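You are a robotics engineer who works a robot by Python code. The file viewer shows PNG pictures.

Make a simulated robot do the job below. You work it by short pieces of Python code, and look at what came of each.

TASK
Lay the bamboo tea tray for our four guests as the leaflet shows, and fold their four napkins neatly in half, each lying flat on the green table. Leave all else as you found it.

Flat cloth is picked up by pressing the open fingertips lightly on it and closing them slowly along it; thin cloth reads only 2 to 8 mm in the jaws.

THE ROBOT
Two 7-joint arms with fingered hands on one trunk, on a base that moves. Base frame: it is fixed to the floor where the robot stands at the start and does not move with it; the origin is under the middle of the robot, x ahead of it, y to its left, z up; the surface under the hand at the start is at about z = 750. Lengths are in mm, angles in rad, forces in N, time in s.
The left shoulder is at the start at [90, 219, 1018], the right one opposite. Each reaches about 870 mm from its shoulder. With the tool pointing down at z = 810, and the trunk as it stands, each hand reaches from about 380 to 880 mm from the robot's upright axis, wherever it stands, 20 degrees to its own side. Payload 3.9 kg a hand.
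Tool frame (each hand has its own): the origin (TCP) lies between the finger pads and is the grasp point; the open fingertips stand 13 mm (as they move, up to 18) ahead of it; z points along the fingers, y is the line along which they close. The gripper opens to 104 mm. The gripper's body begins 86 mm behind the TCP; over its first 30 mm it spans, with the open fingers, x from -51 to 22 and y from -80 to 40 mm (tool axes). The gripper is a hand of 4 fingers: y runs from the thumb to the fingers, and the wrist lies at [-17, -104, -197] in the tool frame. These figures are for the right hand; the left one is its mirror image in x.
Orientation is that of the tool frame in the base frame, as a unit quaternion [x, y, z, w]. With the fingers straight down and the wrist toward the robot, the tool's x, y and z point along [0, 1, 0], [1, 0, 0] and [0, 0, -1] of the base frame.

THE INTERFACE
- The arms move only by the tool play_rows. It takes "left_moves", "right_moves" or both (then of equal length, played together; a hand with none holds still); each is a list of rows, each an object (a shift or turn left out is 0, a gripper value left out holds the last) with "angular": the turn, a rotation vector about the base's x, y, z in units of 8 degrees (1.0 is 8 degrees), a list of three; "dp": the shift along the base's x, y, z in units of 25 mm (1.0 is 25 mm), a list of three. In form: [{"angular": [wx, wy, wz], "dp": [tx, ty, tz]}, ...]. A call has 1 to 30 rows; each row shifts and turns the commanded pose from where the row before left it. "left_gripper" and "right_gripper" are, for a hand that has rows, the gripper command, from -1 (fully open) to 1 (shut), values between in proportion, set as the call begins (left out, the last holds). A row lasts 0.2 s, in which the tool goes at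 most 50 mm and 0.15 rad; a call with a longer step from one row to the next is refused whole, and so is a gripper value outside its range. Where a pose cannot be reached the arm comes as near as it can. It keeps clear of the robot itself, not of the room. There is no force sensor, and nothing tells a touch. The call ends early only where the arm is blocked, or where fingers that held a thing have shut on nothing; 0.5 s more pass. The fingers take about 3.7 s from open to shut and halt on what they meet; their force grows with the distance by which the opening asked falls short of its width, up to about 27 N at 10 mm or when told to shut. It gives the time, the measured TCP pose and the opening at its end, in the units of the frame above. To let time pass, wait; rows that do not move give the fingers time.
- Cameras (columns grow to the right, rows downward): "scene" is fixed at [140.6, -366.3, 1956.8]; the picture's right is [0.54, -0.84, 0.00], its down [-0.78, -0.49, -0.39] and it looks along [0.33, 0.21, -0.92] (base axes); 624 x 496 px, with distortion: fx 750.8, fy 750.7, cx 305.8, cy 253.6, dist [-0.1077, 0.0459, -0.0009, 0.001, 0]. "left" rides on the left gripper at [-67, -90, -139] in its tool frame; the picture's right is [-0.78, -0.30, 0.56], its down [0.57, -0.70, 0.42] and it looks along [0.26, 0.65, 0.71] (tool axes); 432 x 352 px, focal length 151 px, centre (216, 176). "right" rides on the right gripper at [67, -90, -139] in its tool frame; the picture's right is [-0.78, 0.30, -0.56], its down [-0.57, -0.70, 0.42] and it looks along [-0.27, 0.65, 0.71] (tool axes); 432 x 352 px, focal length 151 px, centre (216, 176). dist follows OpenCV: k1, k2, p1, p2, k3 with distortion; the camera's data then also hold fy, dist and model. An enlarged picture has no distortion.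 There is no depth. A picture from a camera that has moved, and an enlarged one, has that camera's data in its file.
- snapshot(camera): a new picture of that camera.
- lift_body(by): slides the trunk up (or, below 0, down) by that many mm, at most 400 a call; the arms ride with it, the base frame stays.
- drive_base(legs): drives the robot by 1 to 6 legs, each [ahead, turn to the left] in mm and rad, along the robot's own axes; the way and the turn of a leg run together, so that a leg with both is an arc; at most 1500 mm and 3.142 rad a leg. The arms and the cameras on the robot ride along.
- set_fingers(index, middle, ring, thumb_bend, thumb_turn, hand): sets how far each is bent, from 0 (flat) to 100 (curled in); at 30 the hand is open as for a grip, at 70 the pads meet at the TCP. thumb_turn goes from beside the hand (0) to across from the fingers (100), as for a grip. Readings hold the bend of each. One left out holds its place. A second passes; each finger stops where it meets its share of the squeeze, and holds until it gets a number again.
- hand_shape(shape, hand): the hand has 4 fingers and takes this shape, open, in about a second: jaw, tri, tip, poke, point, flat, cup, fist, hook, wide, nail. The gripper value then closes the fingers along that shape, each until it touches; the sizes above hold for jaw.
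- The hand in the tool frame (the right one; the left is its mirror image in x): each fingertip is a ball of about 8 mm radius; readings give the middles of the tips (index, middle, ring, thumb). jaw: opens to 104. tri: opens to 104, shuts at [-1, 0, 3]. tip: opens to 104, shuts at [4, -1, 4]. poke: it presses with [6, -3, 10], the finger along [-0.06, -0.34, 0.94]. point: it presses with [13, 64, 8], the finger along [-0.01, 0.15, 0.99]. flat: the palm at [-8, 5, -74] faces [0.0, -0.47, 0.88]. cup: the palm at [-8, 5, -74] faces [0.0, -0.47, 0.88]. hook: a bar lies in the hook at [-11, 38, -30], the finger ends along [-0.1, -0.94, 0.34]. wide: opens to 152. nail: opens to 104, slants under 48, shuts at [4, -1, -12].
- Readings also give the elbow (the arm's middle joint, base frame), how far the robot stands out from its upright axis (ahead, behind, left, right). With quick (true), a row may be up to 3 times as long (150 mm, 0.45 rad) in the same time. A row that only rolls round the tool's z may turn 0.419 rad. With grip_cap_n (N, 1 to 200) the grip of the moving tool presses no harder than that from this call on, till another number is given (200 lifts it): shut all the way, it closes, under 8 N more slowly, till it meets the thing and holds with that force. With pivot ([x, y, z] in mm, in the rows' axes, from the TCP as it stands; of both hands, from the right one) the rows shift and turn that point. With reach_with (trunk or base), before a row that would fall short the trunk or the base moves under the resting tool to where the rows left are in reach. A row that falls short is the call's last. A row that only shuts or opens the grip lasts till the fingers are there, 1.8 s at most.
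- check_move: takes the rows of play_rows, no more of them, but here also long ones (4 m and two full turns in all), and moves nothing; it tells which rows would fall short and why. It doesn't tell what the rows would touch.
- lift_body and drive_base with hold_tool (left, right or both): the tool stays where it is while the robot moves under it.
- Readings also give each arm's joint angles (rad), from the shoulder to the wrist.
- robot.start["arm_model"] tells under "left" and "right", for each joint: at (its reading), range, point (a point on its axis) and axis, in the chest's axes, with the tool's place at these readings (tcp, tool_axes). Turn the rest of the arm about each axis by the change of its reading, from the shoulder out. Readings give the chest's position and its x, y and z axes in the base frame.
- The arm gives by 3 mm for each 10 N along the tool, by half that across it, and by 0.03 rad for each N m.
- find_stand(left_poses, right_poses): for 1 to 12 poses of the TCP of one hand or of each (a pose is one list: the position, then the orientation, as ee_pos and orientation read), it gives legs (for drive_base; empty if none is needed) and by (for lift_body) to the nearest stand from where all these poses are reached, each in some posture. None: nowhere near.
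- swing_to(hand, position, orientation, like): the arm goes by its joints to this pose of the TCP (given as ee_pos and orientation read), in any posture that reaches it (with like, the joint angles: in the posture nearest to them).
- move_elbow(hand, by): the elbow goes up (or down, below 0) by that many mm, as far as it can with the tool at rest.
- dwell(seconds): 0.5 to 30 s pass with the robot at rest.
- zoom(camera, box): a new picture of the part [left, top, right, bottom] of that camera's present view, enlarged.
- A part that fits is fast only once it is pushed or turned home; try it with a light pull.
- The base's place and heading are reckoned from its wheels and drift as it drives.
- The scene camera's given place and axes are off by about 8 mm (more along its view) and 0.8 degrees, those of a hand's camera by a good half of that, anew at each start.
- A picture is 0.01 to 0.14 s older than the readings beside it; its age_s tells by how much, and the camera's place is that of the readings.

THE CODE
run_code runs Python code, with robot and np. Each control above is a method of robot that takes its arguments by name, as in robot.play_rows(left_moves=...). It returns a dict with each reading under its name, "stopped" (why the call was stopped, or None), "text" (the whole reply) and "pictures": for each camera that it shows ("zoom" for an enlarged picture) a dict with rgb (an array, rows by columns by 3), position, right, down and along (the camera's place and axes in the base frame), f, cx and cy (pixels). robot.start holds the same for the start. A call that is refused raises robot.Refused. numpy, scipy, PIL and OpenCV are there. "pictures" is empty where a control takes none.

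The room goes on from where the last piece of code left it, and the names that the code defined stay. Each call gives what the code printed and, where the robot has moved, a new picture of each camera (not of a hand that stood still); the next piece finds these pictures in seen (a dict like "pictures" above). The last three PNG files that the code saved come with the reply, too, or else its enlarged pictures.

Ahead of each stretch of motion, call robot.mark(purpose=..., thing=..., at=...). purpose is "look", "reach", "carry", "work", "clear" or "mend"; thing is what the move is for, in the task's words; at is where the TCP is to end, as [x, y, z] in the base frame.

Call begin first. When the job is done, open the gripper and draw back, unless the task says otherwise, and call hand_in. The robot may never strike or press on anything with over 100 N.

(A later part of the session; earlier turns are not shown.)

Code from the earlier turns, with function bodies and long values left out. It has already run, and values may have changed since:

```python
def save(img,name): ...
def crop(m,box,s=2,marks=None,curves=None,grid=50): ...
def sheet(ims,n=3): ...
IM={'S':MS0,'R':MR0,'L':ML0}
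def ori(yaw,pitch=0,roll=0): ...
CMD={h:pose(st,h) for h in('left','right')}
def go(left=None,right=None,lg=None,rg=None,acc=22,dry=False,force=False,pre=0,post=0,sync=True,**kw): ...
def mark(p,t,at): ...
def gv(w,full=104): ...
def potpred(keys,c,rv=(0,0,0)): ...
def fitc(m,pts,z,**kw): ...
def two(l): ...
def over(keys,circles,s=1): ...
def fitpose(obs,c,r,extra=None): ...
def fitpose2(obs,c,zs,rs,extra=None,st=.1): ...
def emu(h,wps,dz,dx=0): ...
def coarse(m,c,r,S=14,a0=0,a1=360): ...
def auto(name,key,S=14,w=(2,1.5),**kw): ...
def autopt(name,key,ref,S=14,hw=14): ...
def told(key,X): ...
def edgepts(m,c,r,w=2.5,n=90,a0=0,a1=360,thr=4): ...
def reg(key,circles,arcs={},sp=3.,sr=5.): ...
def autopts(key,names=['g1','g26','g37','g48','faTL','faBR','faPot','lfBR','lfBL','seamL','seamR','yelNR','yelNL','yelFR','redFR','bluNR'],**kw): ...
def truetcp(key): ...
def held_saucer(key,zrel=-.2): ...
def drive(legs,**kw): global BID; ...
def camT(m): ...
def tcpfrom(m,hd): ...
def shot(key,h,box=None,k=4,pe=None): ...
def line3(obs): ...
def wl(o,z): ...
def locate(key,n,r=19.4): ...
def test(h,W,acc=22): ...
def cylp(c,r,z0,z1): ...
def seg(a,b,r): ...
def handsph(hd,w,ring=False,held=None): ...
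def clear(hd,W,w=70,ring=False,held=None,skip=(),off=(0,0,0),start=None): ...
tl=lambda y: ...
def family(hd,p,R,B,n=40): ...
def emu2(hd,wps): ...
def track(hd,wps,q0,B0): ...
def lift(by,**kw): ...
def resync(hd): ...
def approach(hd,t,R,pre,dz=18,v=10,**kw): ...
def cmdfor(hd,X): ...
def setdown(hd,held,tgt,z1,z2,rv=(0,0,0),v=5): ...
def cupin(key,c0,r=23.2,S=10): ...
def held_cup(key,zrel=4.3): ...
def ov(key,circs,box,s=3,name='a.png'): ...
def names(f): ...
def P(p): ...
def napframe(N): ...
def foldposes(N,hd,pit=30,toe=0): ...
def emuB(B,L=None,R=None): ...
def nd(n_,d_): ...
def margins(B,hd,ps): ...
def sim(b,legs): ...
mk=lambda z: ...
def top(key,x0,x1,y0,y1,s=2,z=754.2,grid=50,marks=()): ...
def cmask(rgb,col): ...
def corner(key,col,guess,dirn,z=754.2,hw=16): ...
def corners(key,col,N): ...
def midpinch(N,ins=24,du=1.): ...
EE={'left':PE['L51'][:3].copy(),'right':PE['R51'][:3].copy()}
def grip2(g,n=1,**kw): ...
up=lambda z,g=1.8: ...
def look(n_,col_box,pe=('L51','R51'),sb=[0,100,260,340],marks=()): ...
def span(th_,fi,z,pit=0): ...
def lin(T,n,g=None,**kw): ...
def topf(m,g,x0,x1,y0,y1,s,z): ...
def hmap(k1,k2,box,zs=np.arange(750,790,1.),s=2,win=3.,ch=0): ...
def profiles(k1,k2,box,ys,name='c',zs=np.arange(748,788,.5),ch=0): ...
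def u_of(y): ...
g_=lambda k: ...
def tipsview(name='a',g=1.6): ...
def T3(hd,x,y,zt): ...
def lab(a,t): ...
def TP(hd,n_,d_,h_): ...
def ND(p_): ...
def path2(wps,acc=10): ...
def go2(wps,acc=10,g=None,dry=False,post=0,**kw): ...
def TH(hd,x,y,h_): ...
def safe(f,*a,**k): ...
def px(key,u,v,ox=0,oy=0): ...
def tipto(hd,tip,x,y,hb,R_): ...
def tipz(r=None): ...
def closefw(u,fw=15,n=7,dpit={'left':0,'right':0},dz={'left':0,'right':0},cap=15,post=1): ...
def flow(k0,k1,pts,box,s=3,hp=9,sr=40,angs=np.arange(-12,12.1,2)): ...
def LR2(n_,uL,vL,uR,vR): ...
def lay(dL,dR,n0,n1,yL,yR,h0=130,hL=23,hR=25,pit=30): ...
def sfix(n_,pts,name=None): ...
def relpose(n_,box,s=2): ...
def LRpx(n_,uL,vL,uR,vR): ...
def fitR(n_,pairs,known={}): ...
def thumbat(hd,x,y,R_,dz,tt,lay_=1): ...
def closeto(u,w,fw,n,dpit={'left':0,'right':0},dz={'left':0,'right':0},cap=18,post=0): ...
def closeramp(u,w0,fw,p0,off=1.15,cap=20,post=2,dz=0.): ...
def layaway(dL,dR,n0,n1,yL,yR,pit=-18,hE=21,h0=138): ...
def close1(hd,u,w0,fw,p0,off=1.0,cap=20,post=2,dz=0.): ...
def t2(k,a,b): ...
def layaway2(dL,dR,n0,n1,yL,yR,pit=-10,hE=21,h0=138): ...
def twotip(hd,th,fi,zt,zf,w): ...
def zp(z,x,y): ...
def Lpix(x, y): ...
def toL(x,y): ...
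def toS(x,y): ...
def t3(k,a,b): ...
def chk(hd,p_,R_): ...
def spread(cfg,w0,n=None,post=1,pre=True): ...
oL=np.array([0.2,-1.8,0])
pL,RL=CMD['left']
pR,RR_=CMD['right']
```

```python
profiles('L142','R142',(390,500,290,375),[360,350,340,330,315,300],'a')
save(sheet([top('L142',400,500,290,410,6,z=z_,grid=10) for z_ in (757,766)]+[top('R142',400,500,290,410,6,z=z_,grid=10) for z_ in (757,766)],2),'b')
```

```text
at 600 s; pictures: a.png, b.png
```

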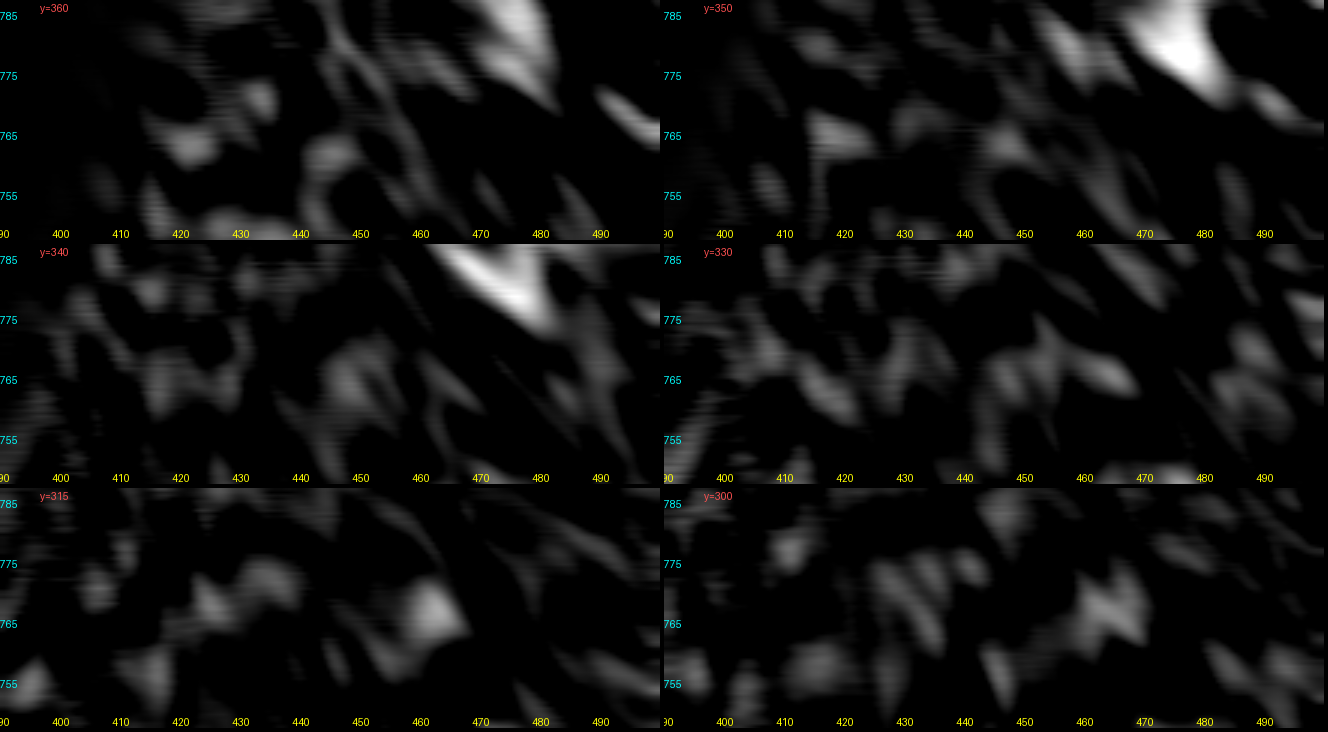

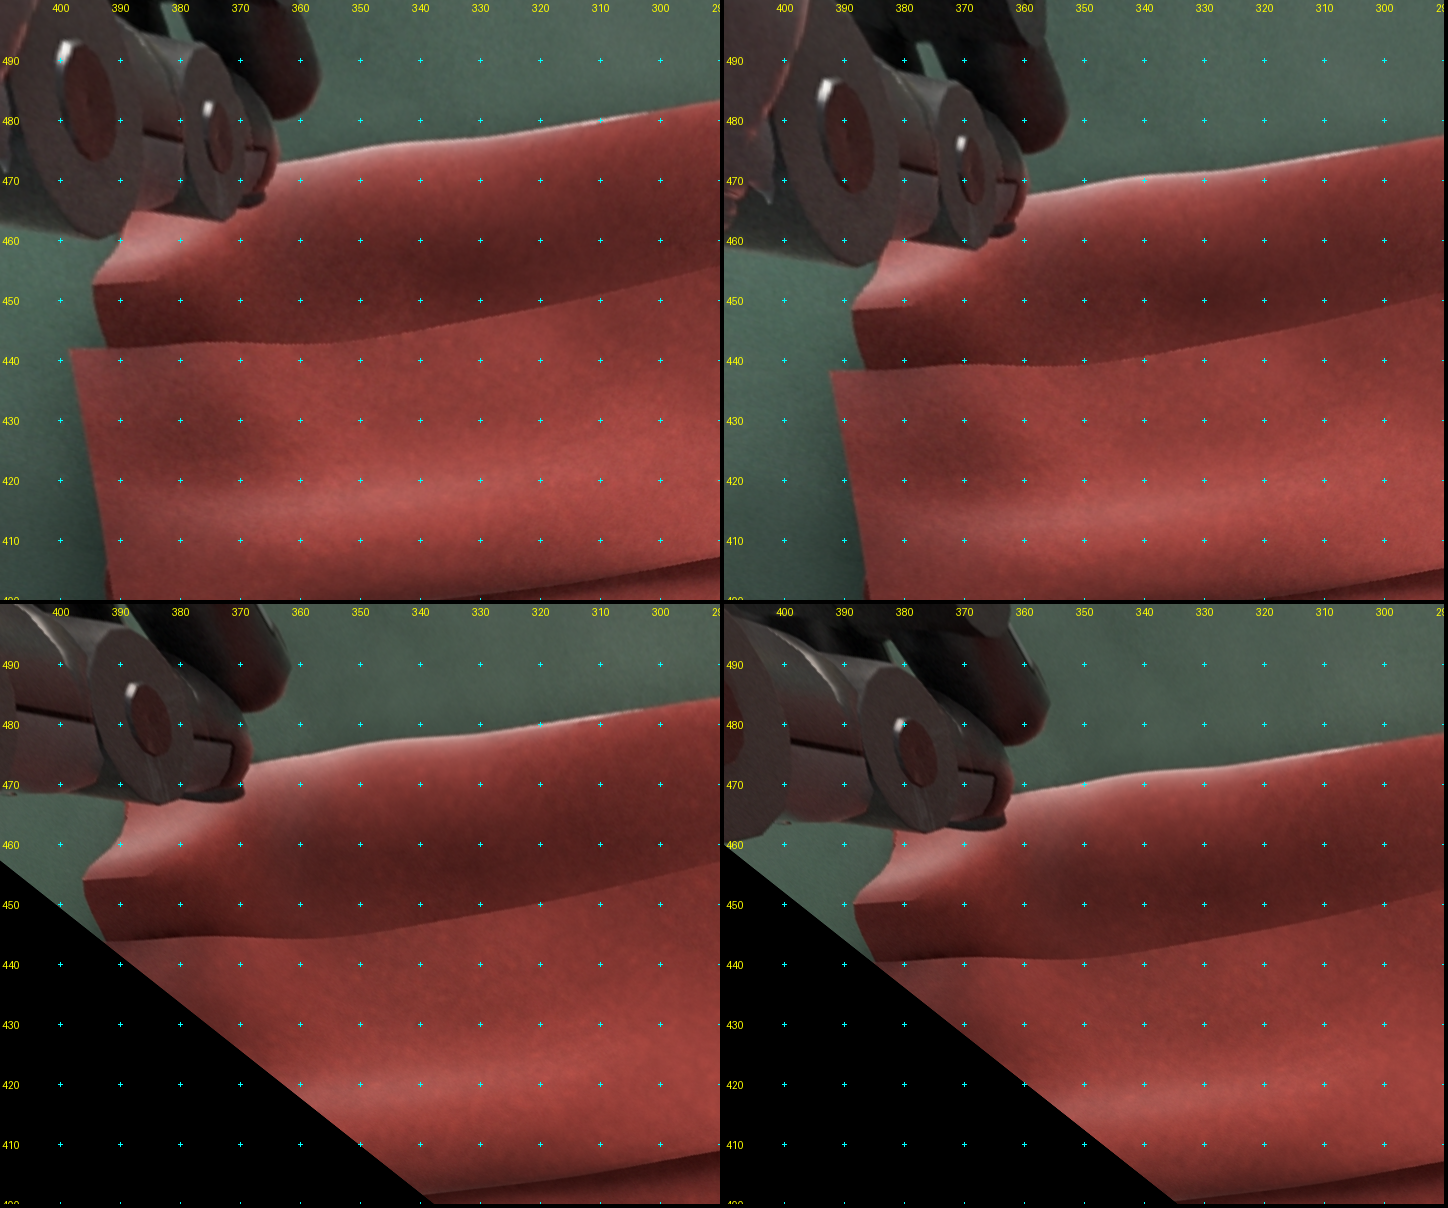

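```python
th=np.array([448.,337.5]);u=u_of(8);w=23
pL,RL=twotip('left',th,th+u[:2]*(w+16),763.6,761.6,w);pL=pL+oL
mark('mend','red napkin',pL)
go(left=[(pL+[0,0,22],RL,7,6),(pL,RL,6,0)],lg=gv(w),post=1)
tipz()
look(143,(330,560,120,430),pe=('L92','R92'),sb=[0,130,230,320])
```

```text
9 rows
t=602.3 stopped=None
 left [477.7 343.2 765. ] yaw 8.4 err [ 0.3  1.1 -0.1] rot [-3. 18.  8.] gap 22.3 bend [ 61.  61.  95.  62. 100.] elbow [ 371.  645. 1146.] q [1.33, 0.48, -2.01, 1.98, 0.43, -1.27, 2.22]
 right [487.2 204.  787.5] yaw 3.7 err [ 0.7  0.1 -0.4] rot [ -6. -18.   8.] gap 0.0 bend [ 71.  69. 100.  70. 100.] elbow [ 239. -130. 1057.] q [0.1, 1.14, -1.08, 2.29, -0.21, -1.17, 1.57] 
 base [47.4, 318.1, 0.172] chest [53.9, 318.4, 1200.4]
left tips(index,middle,thumb) true [[487.8, 334.6, 761.8], [486.2, 353.3, 761.5], [448.3, 337.0, 765.3]]
right tips(index,middle,thumb) true [[477.8, 206.5, 785.1], [485.7, 189.0, 782.4], [472.9, 196.8, 783.0]]
at 609 s; pictures: scene, left, a.png, b.png
```

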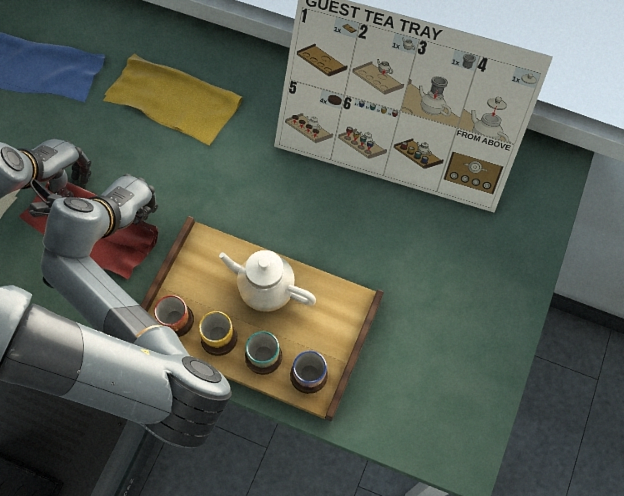

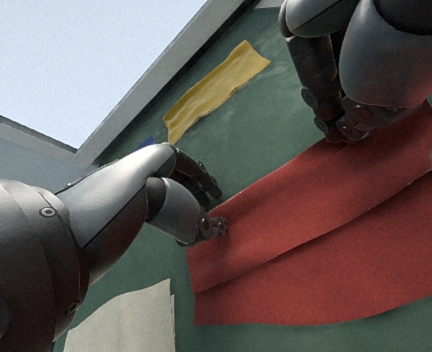

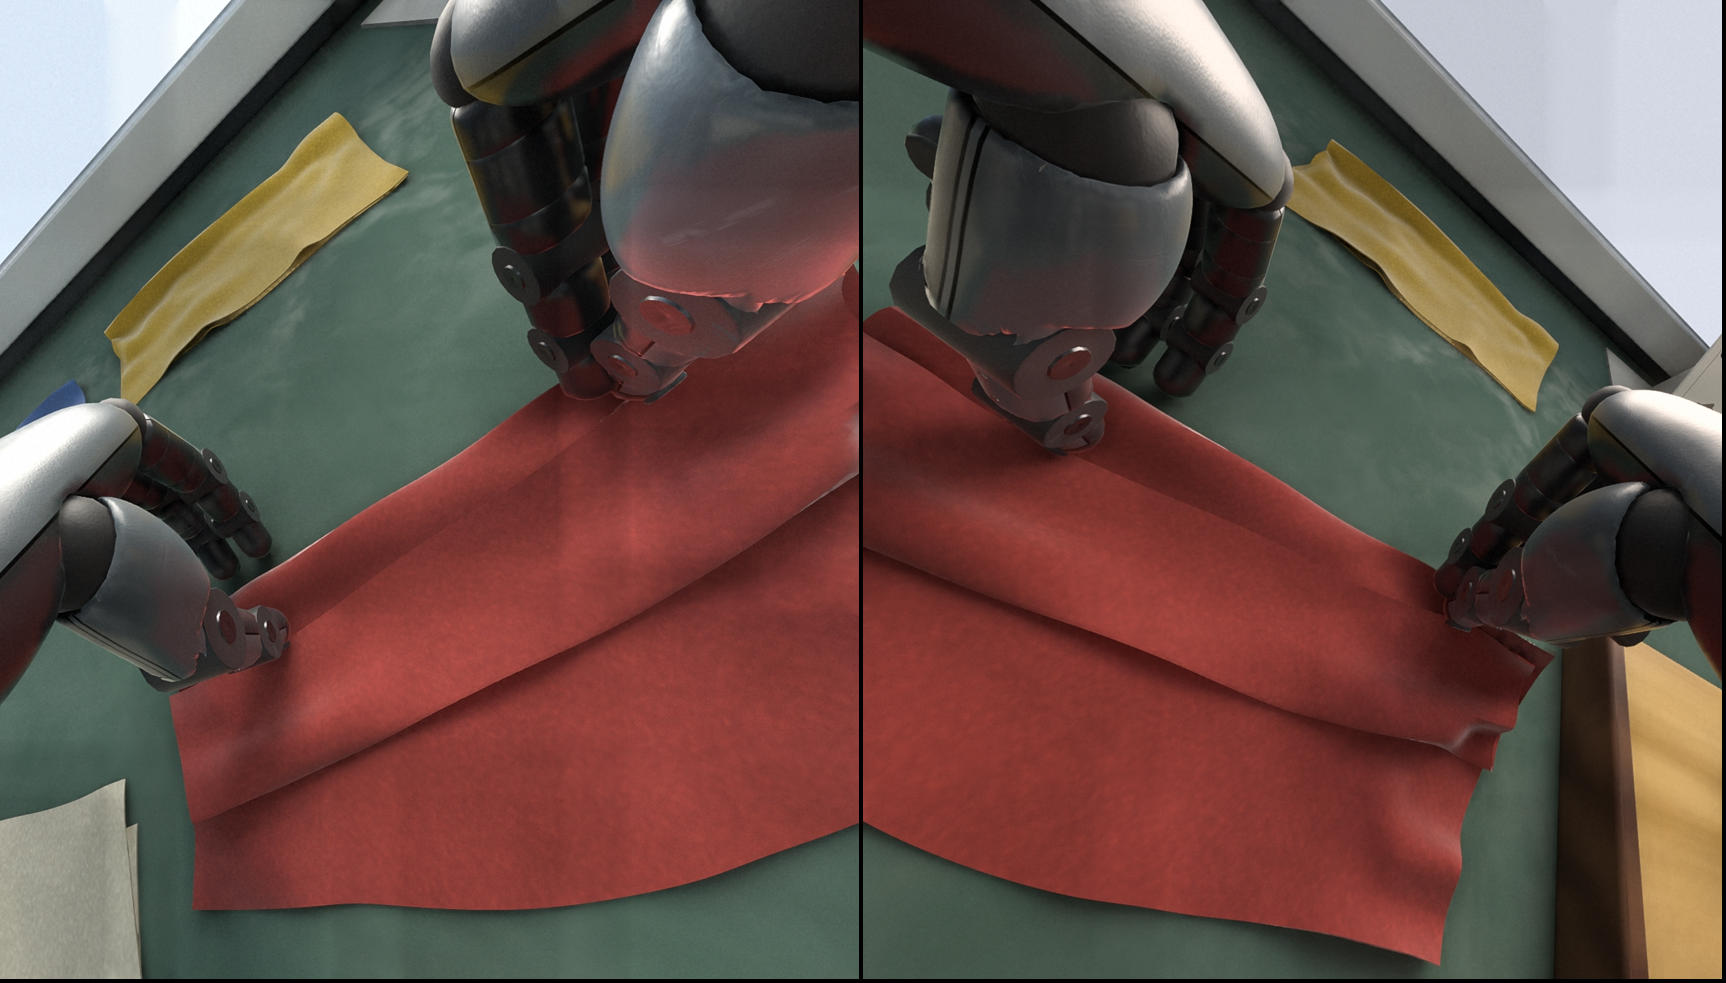

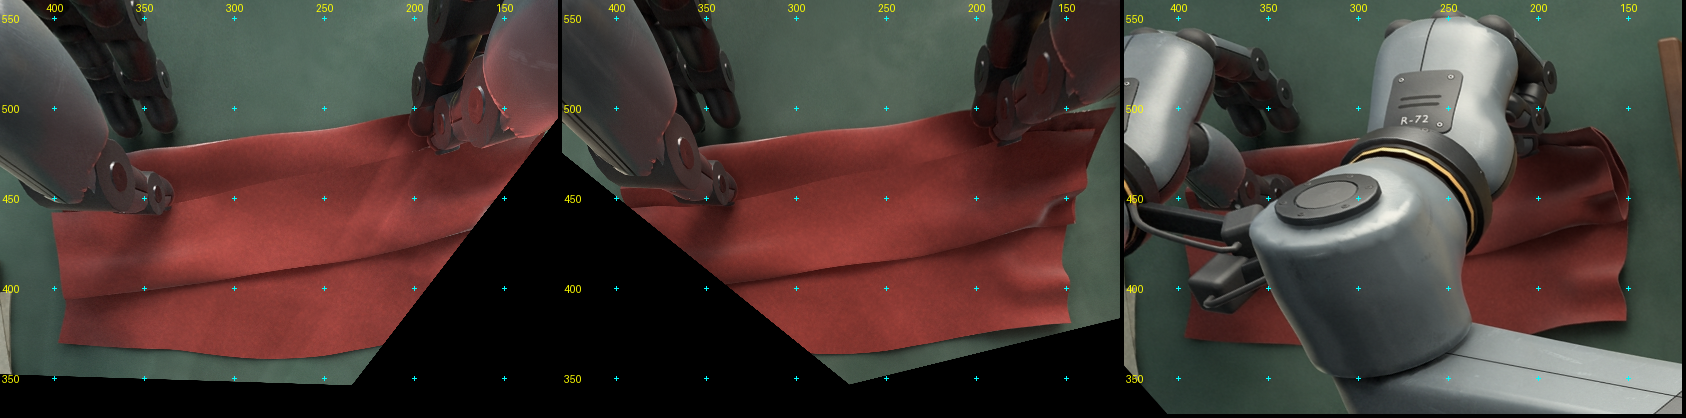

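```python
mark('mend','red napkin',CMD['left'][0])
close1('left',u,22.3,-3.5,0,off=0.25,cap=20,post=3,dz=-1.0)
tipsview('c')
look(144,(330,560,120,430),pe=('L92','R92'),sb=[0,130,230,320])
```

```text
t=610.6 stopped=None
 left [476.  343.1 765.5] yaw 9.2 err [2.  1.5 1.4] rot [-0. 24. 22.] gap 0.0 bend [ 67.  71.  98.  70. 100.] elbow [ 371.  643. 1144.] q [1.33, 0.48, -2.01, 1.98, 0.42, -1.29, 2.24]
 right [486.3 204.9 788.5] yaw 4.1 err [-0.2  1.   0.6] rot [ -0. -24.  14.] gap 0.0 bend [ 71.  69. 100.  70. 100.] elbow [ 238. -131. 1058.] q [0.1, 1.14, -1.08, 2.29, -0.22, -1.16, 1.57] 
 base [47.4, 318.1, 0.172] chest [53.7, 318.3, 1200.4]
left tips(index,middle,thumb) true [[474.9, 333.1, 762.2], [465.7, 351.5, 764.4], [461.9, 339.9, 762.4]]
right tips(index,middle,thumb) true [[476.9, 207.4, 786.2], [484.8, 190.1, 783.1], [472.0, 197.7, 784.0]]
at 613 s; pictures: scene, left, c.png, a.png, b.png
```

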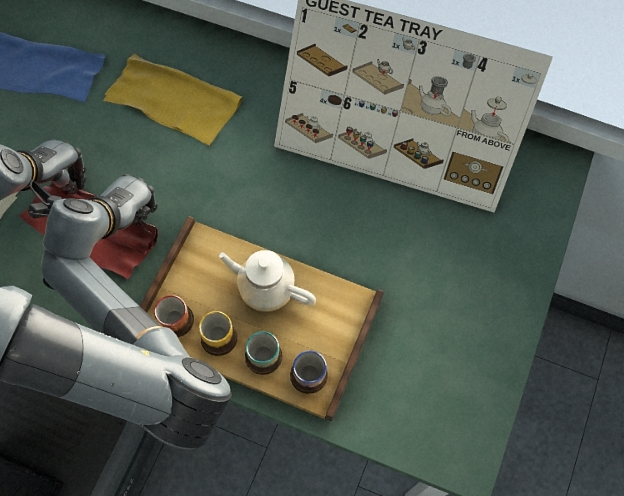

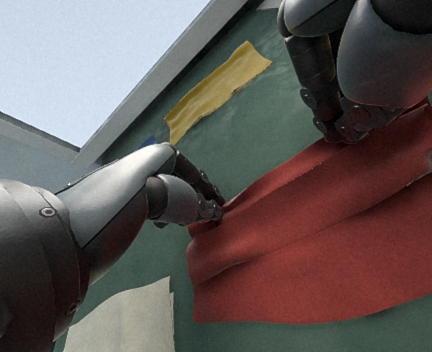

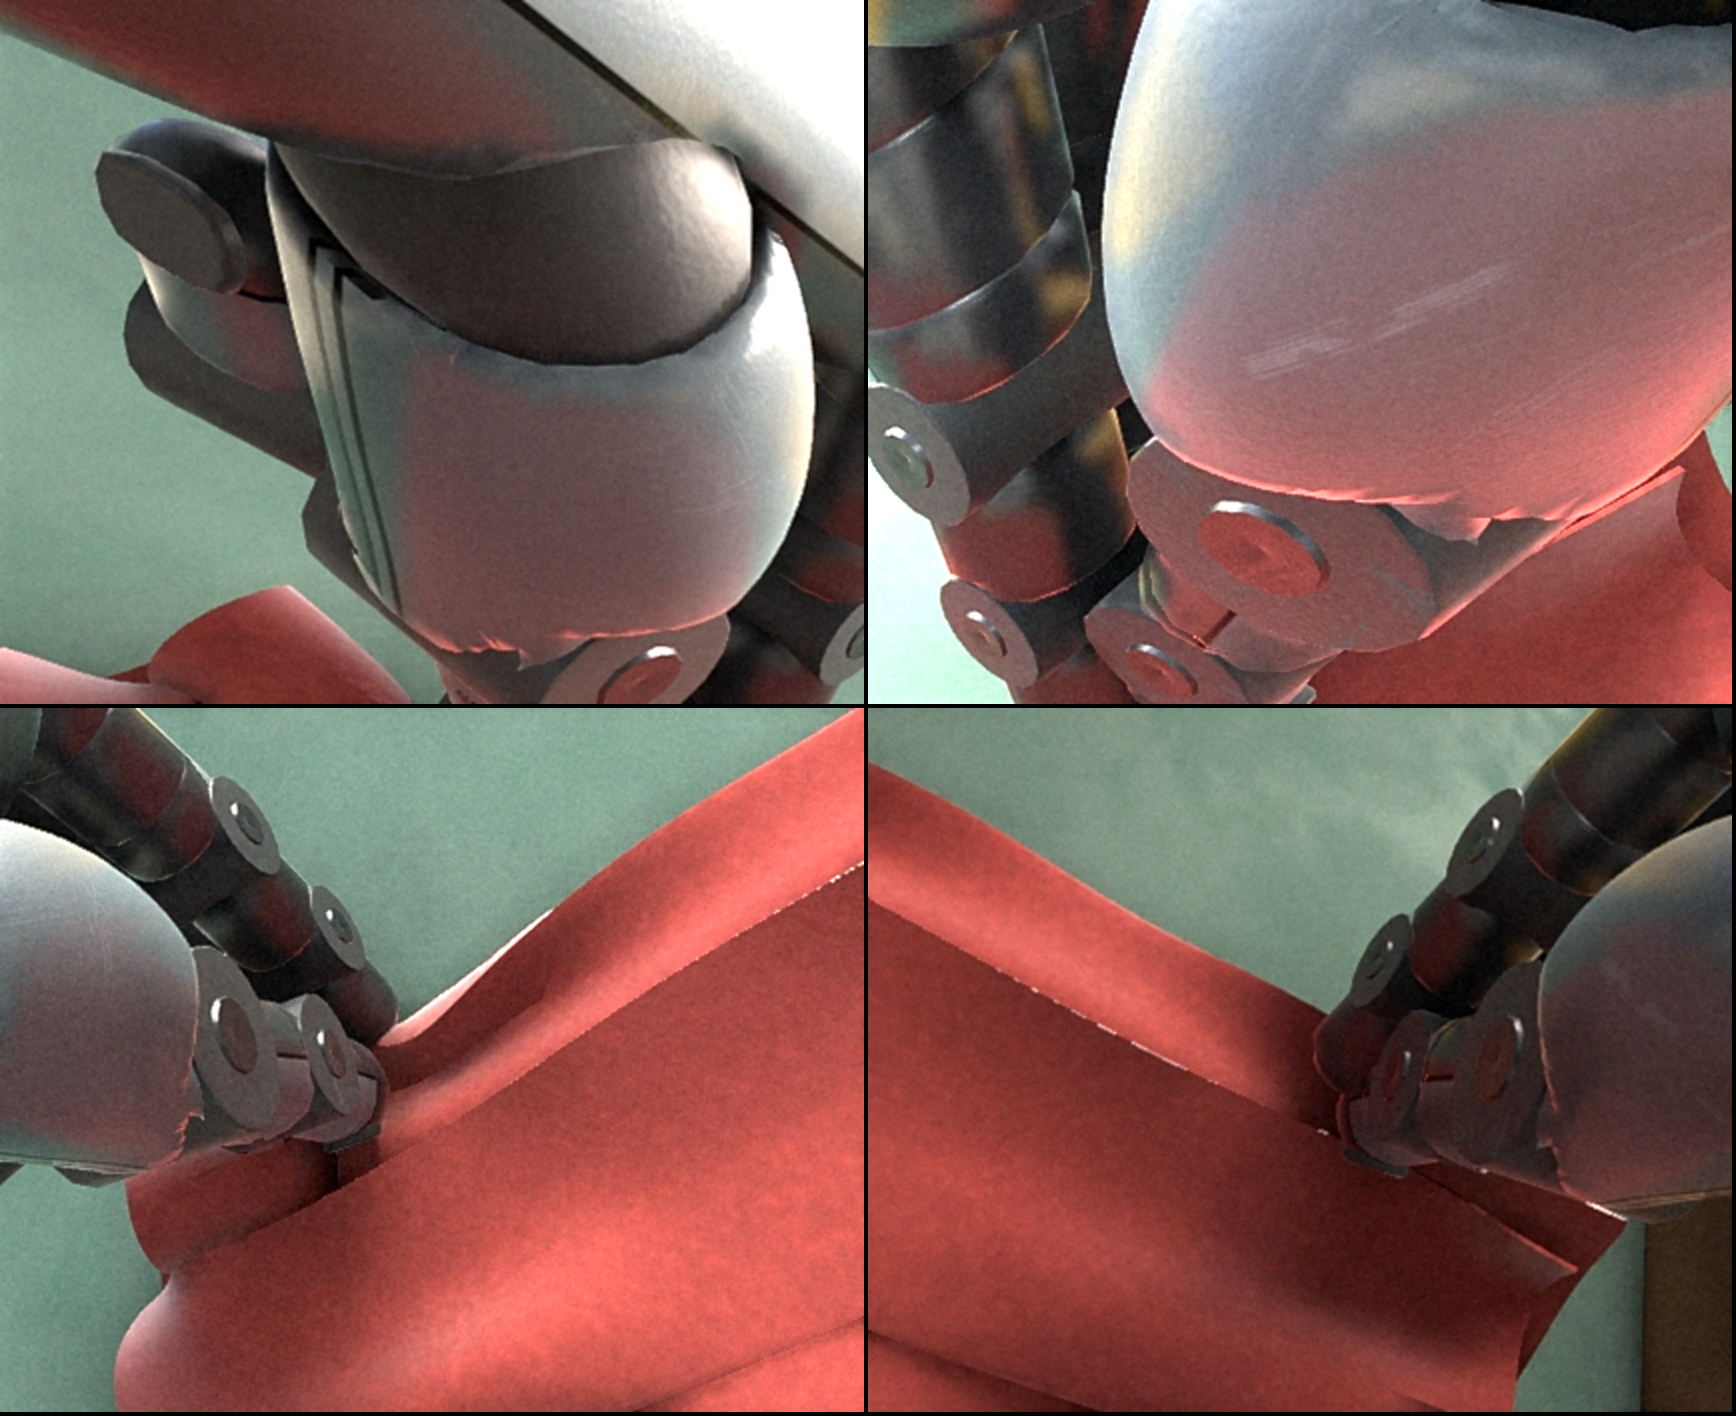

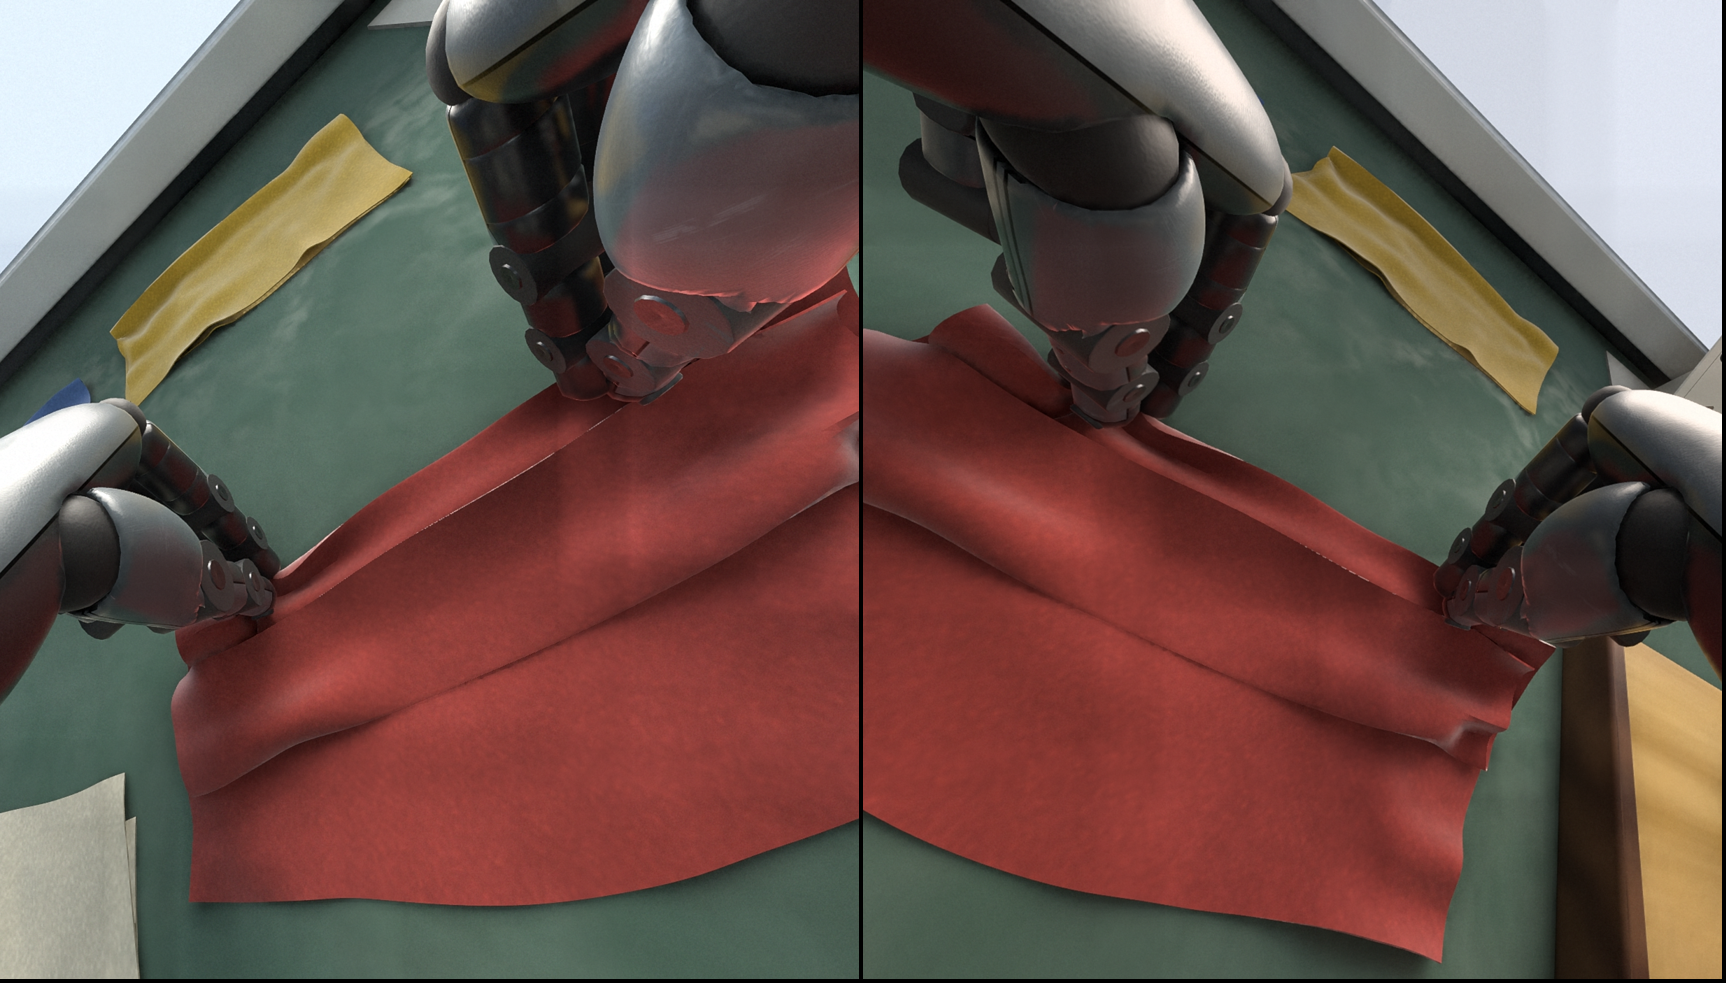

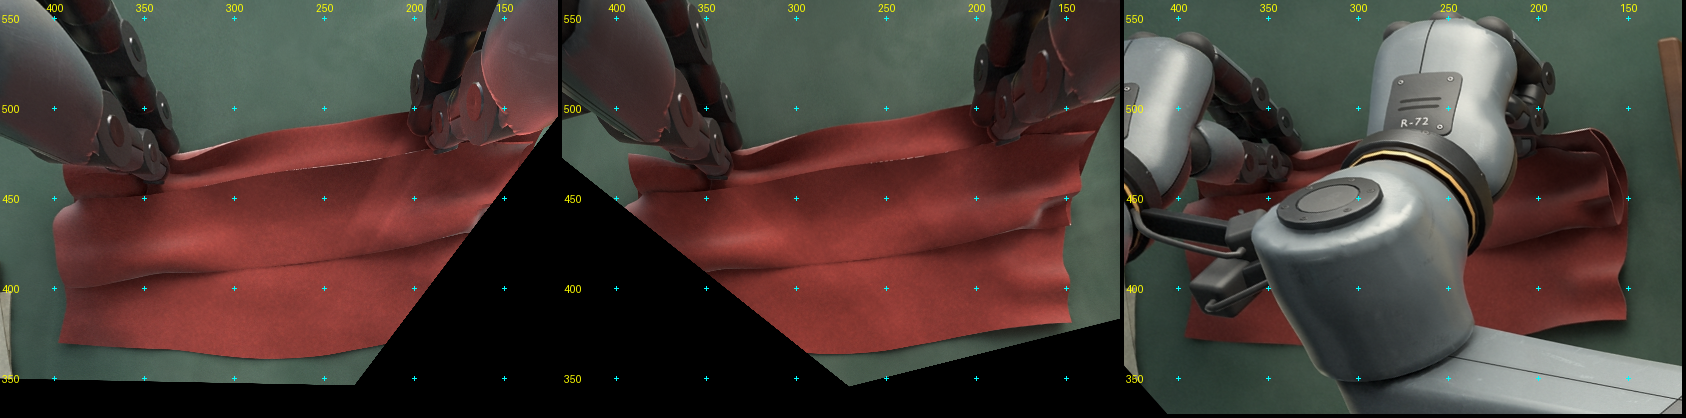

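```python
pL,RL=CMD['left'];pR,RR_=CMD['right']
tL=pL.copy();tL[2]=825;tR=pR.copy();tR[2]=826.5
mark('work','red napkin',(tL+tR)/2)
safe(go,left=[(tL,RL,9,0)],right=[(tR,RR_,9,0)],acc=6)
tipz()
look(145,(330,560,120,430),pe=('L92','R92'),sb=[0,130,230,320])
```

```text
8 rows
t=614.9 stopped=None
 left [474.  343.5 824.9] yaw 8.8 err [ 0.   1.9 -0.1] rot [ 5. 15. 13.] gap 0.0 bend [ 68.  72. 100.  70. 100.] elbow [ 372.  658. 1177.] q [1.41, 0.56, -1.94, 2.13, 0.5, -1.37, 2.19]
 right [488.  203.7 826.7] yaw 3.5 err [ 1.5 -0.2  0.2] rot [-10. -17.   3.] gap 0.0 bend [ 71.  70. 100.  70. 100.] elbow [ 244. -136. 1073.] q [0.11, 1.19, -1.03, 2.4, -0.13, -1.24, 1.53] 
 base [47.4, 318.1, 0.172] chest [53.9, 318.6, 1201.5]
left tips(index,middle,thumb) true [[472.2, 334.3, 820.6], [463.8, 350.7, 823.4], [464.5, 340.7, 823.8]]
right tips(index,middle,thumb) true [[478.6, 206.2, 824.3], [486.4, 188.8, 821.3], [473.7, 196.5, 822.2]]
at 621 s; pictures: scene, right, left, a.png, b.png
```

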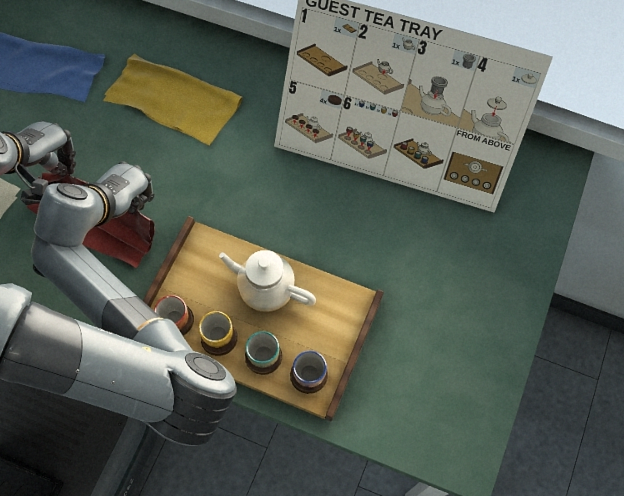

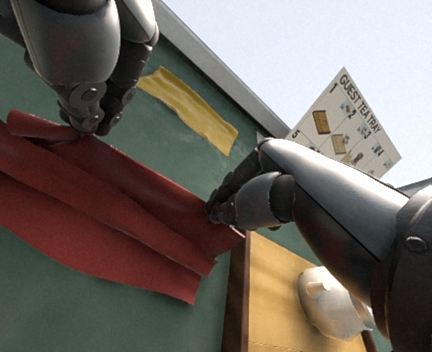

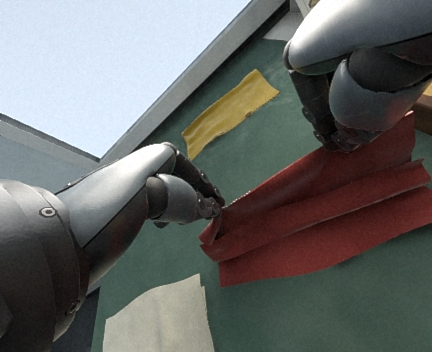

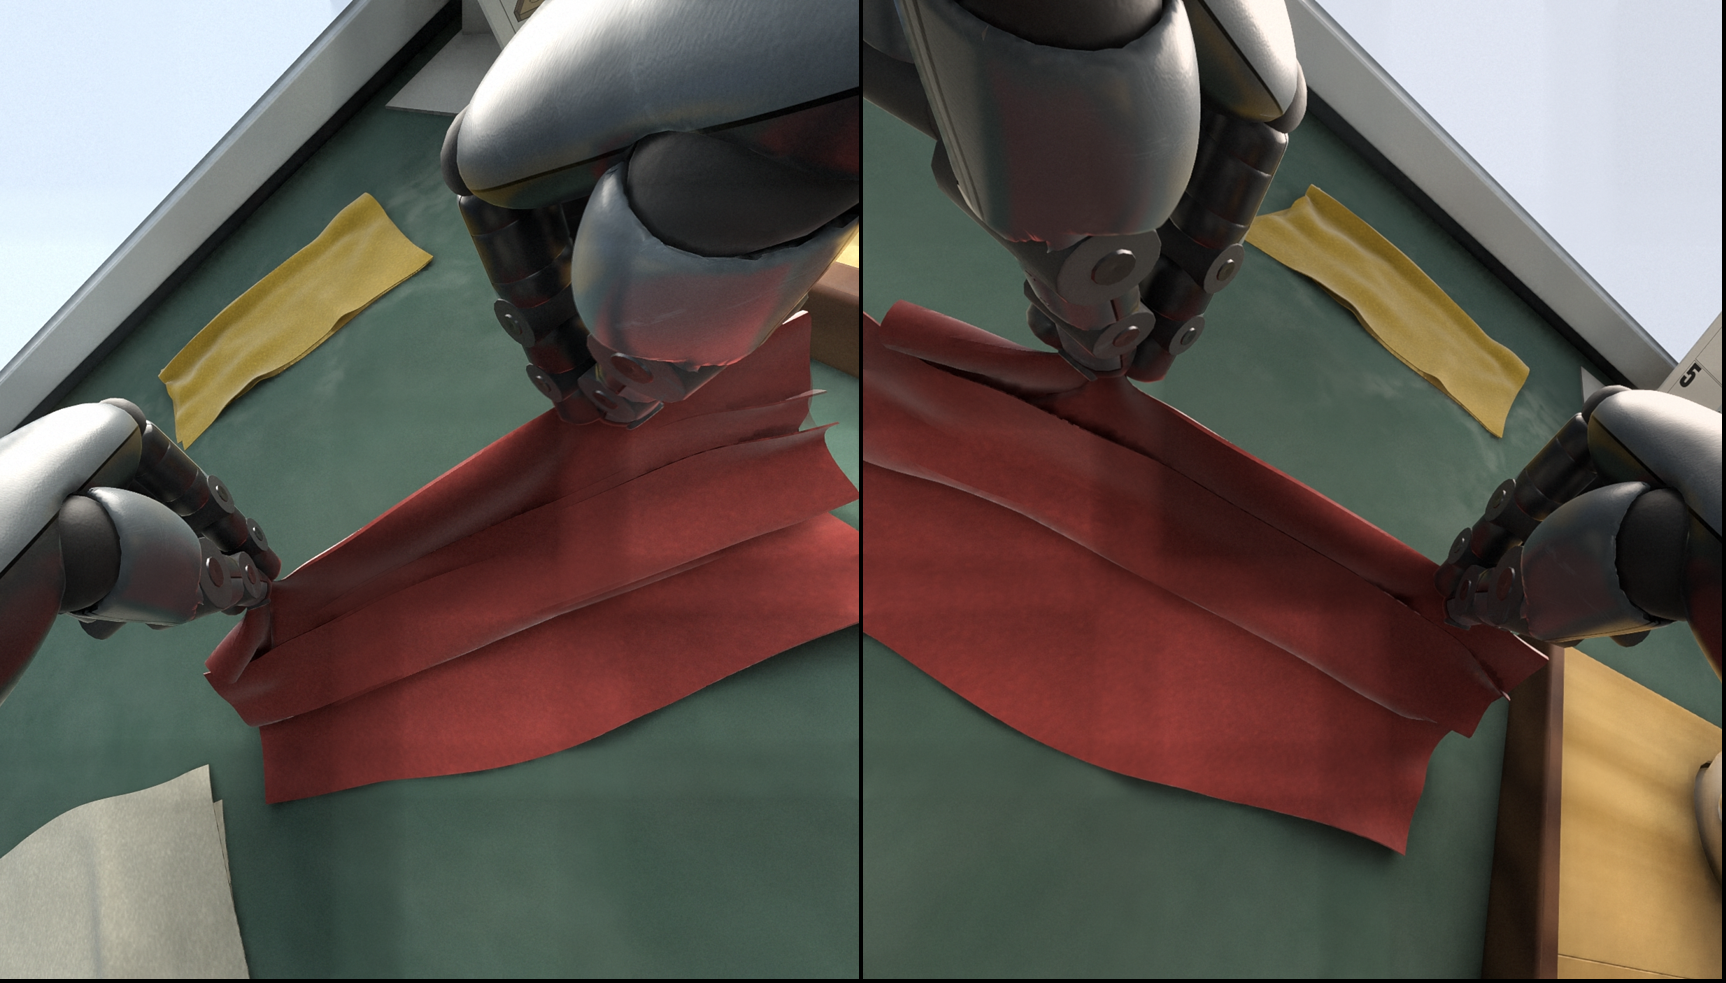

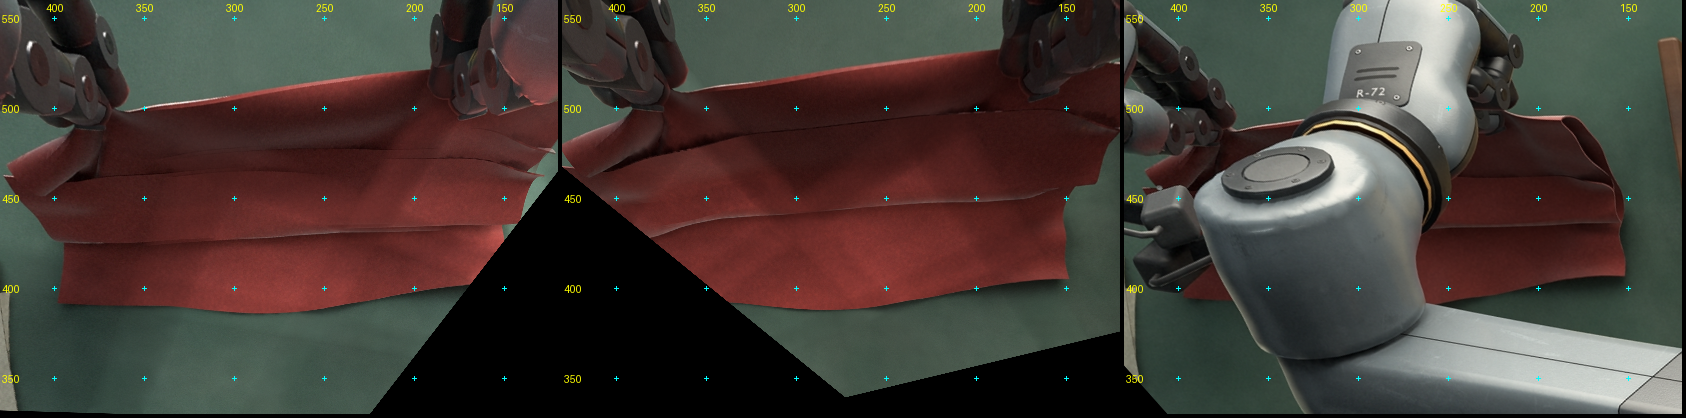

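```python
pL,RL=CMD['left'];pR,RR_=CMD['right']
tL=pL+[-12,-2,0];tL[2]=915;tR=pR+[-12,-2,0];tR[2]=916.5
mark('work','red napkin',(tL+tR)/2)
safe(go,left=[(tL,RL,15,0)],right=[(tR,RR_,15,0)],acc=8,post=2)
tipz()
look(146,(330,560,120,430),pe=('L92','R92'),sb=[0,130,230,320])
```

```text
10 rows: left hand would fall short: row 7, 8 (row 7: the arm would meet the other arm; short by 12.0 mm and 0.0 rad; another posture of the arm reaches the last pose; with reach_with the robot looks for a place from which the rows are in reach)
Traceback (most recent call last):
  File "code275", line 4, in <module>
    safe(go,left=[(tL,RL,15,0)],right=[(tR,RR_,15,0)],acc=8,post=2)
    ~~~~^^^^^^^^^^^^^^^^^^^^^^^^^^^^^^^^^^^^^^^^^^^^^^^^^^^^^^^^^^^
  File "code163", line 3, in safe
    try: return f(*a,**k)
                ~^^^^^^^^
  File "code15", line 27, in go
    if not ok and not force: raise RuntimeError('not in reach')
                             ^^^^^^^^^^^^^^^^^^^^^^^^^^^^^^^^^^
RuntimeError: not in reach
at 621 s; pictures: scene
```

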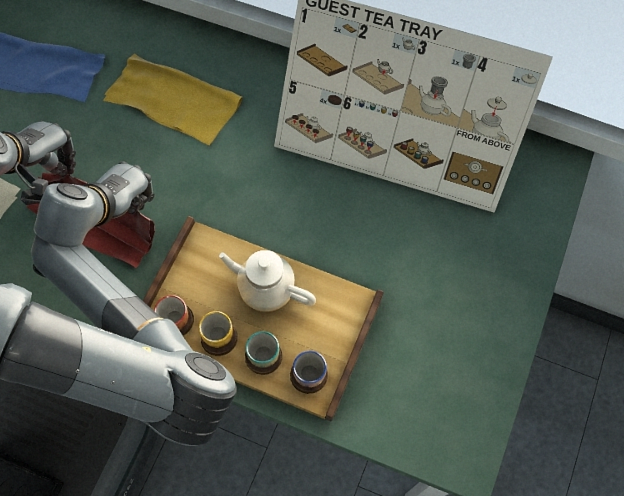

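```python
for yl,yr,dx in [(8,3.5,0),(4,6,-12),(2,8,-12),(0,10,-12),(-3,12,-12)]:
    tL=pL+[dx,0,0];tL[2]=915;tR=pR+[dx,0,0];tR[2]=916.5
    print(yl,yr,dx,end=' ');go(left=[(tL,ori(yl,0),15,0)],right=[(tR,ori(yr,0),15,0)],acc=8,dry=True)
print(pL,pR,EE)
```

```text
8 3.5 0 8 rows: left hand would fall short: row 8 (row 8: the arm would meet the other arm; short by 4.0 mm and 0.0 rad; another posture of the arm reaches the last pose; with reach_with the robot looks for a place from which the rows are in reach)
4 6 -12 8 rows: left hand would fall short: row 7 (row 7: the arm would meet the other arm; short by 9.0 mm and 0.0 rad; another posture of the arm reaches the last pose; with reach_with the robot looks for a place from which the rows are in reach)
2 8 -12 8 rows: left hand would fall short: row 7 (row 7: the arm would meet the other arm; short by 3.0 mm and 0.0 rad; another posture of the arm reaches the last pose; with reach_with the robot looks for a place from which the rows are in reach)
0 10 -12 8 rows: every row is in reach
-3 12 -12 8 rows: right hand would fall short: row 8 (row 8: the arm would meet the robot's body; short by 4.0 mm and 0.0 rad; another posture of the arm reaches the last pose; with reach_with the robot looks for a place from which the rows are in reach)
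[474.  341.6 825. ] [486.5 203.9 826.5] {'left': array([-9.6, -3.6,  1.7]), 'right': array([-9. , -3.9,  0.5])}
at 624 s; pictures: scene
```

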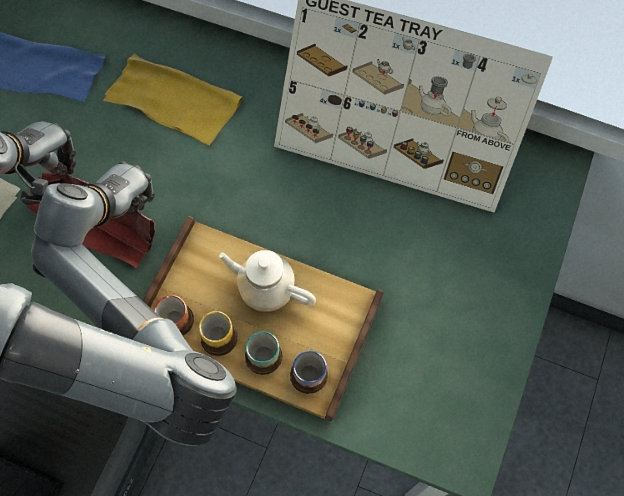

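```python
tL=pL+[0,0,0];tL[2]=912;tR=pR+[0,0,0];tR[2]=913.5
mark('work','red napkin',(tL+tR)/2)
safe(go,left=[(tL,ori(0,0),15,0)],right=[(tR,ori(10,0),15,0)],acc=8,post=2)
tipz()
look(146,(330,560,120,430),pe=('L92','R92'),sb=[0,130,230,320])
```

```text
10 rows
t=626.5 stopped=None
 left [474.3 343.3 912.2] yaw -0.1 err [0.3 1.7 0.2] rot [-10.   1.  -1.] gap 0.0 bend [ 67.  72. 100.  70. 100.] elbow [ 361.  687. 1241.] q [1.57, 0.74, -1.85, 2.33, 0.61, -1.3, 2.03]
 right [487.2 202.9 912.9] yaw 10.5 err [ 0.7 -1.  -0.6] rot [ 5. -9. 10.] gap 0.0 bend [ 71.  70. 100.  70. 100.] elbow [117.  60. 917.] q [-0.26, 0.19, -0.41, 2.52, -0.14, -1.6, 0.33] 
 base [47.4, 318.1, 0.172] chest [53.9, 318.5, 1200.2]
left tips(index,middle,thumb) true [[471.6, 332.8, 908.1], [465.8, 350.4, 910.5], [465.0, 340.4, 911.1]]
right tips(index,middle,thumb) true [[476.9, 205.3, 910.6], [486.4, 189.0, 906.9], [473.4, 195.1, 909.0]]
at 633 s; pictures: scene, right, left, a.png, b.png
```

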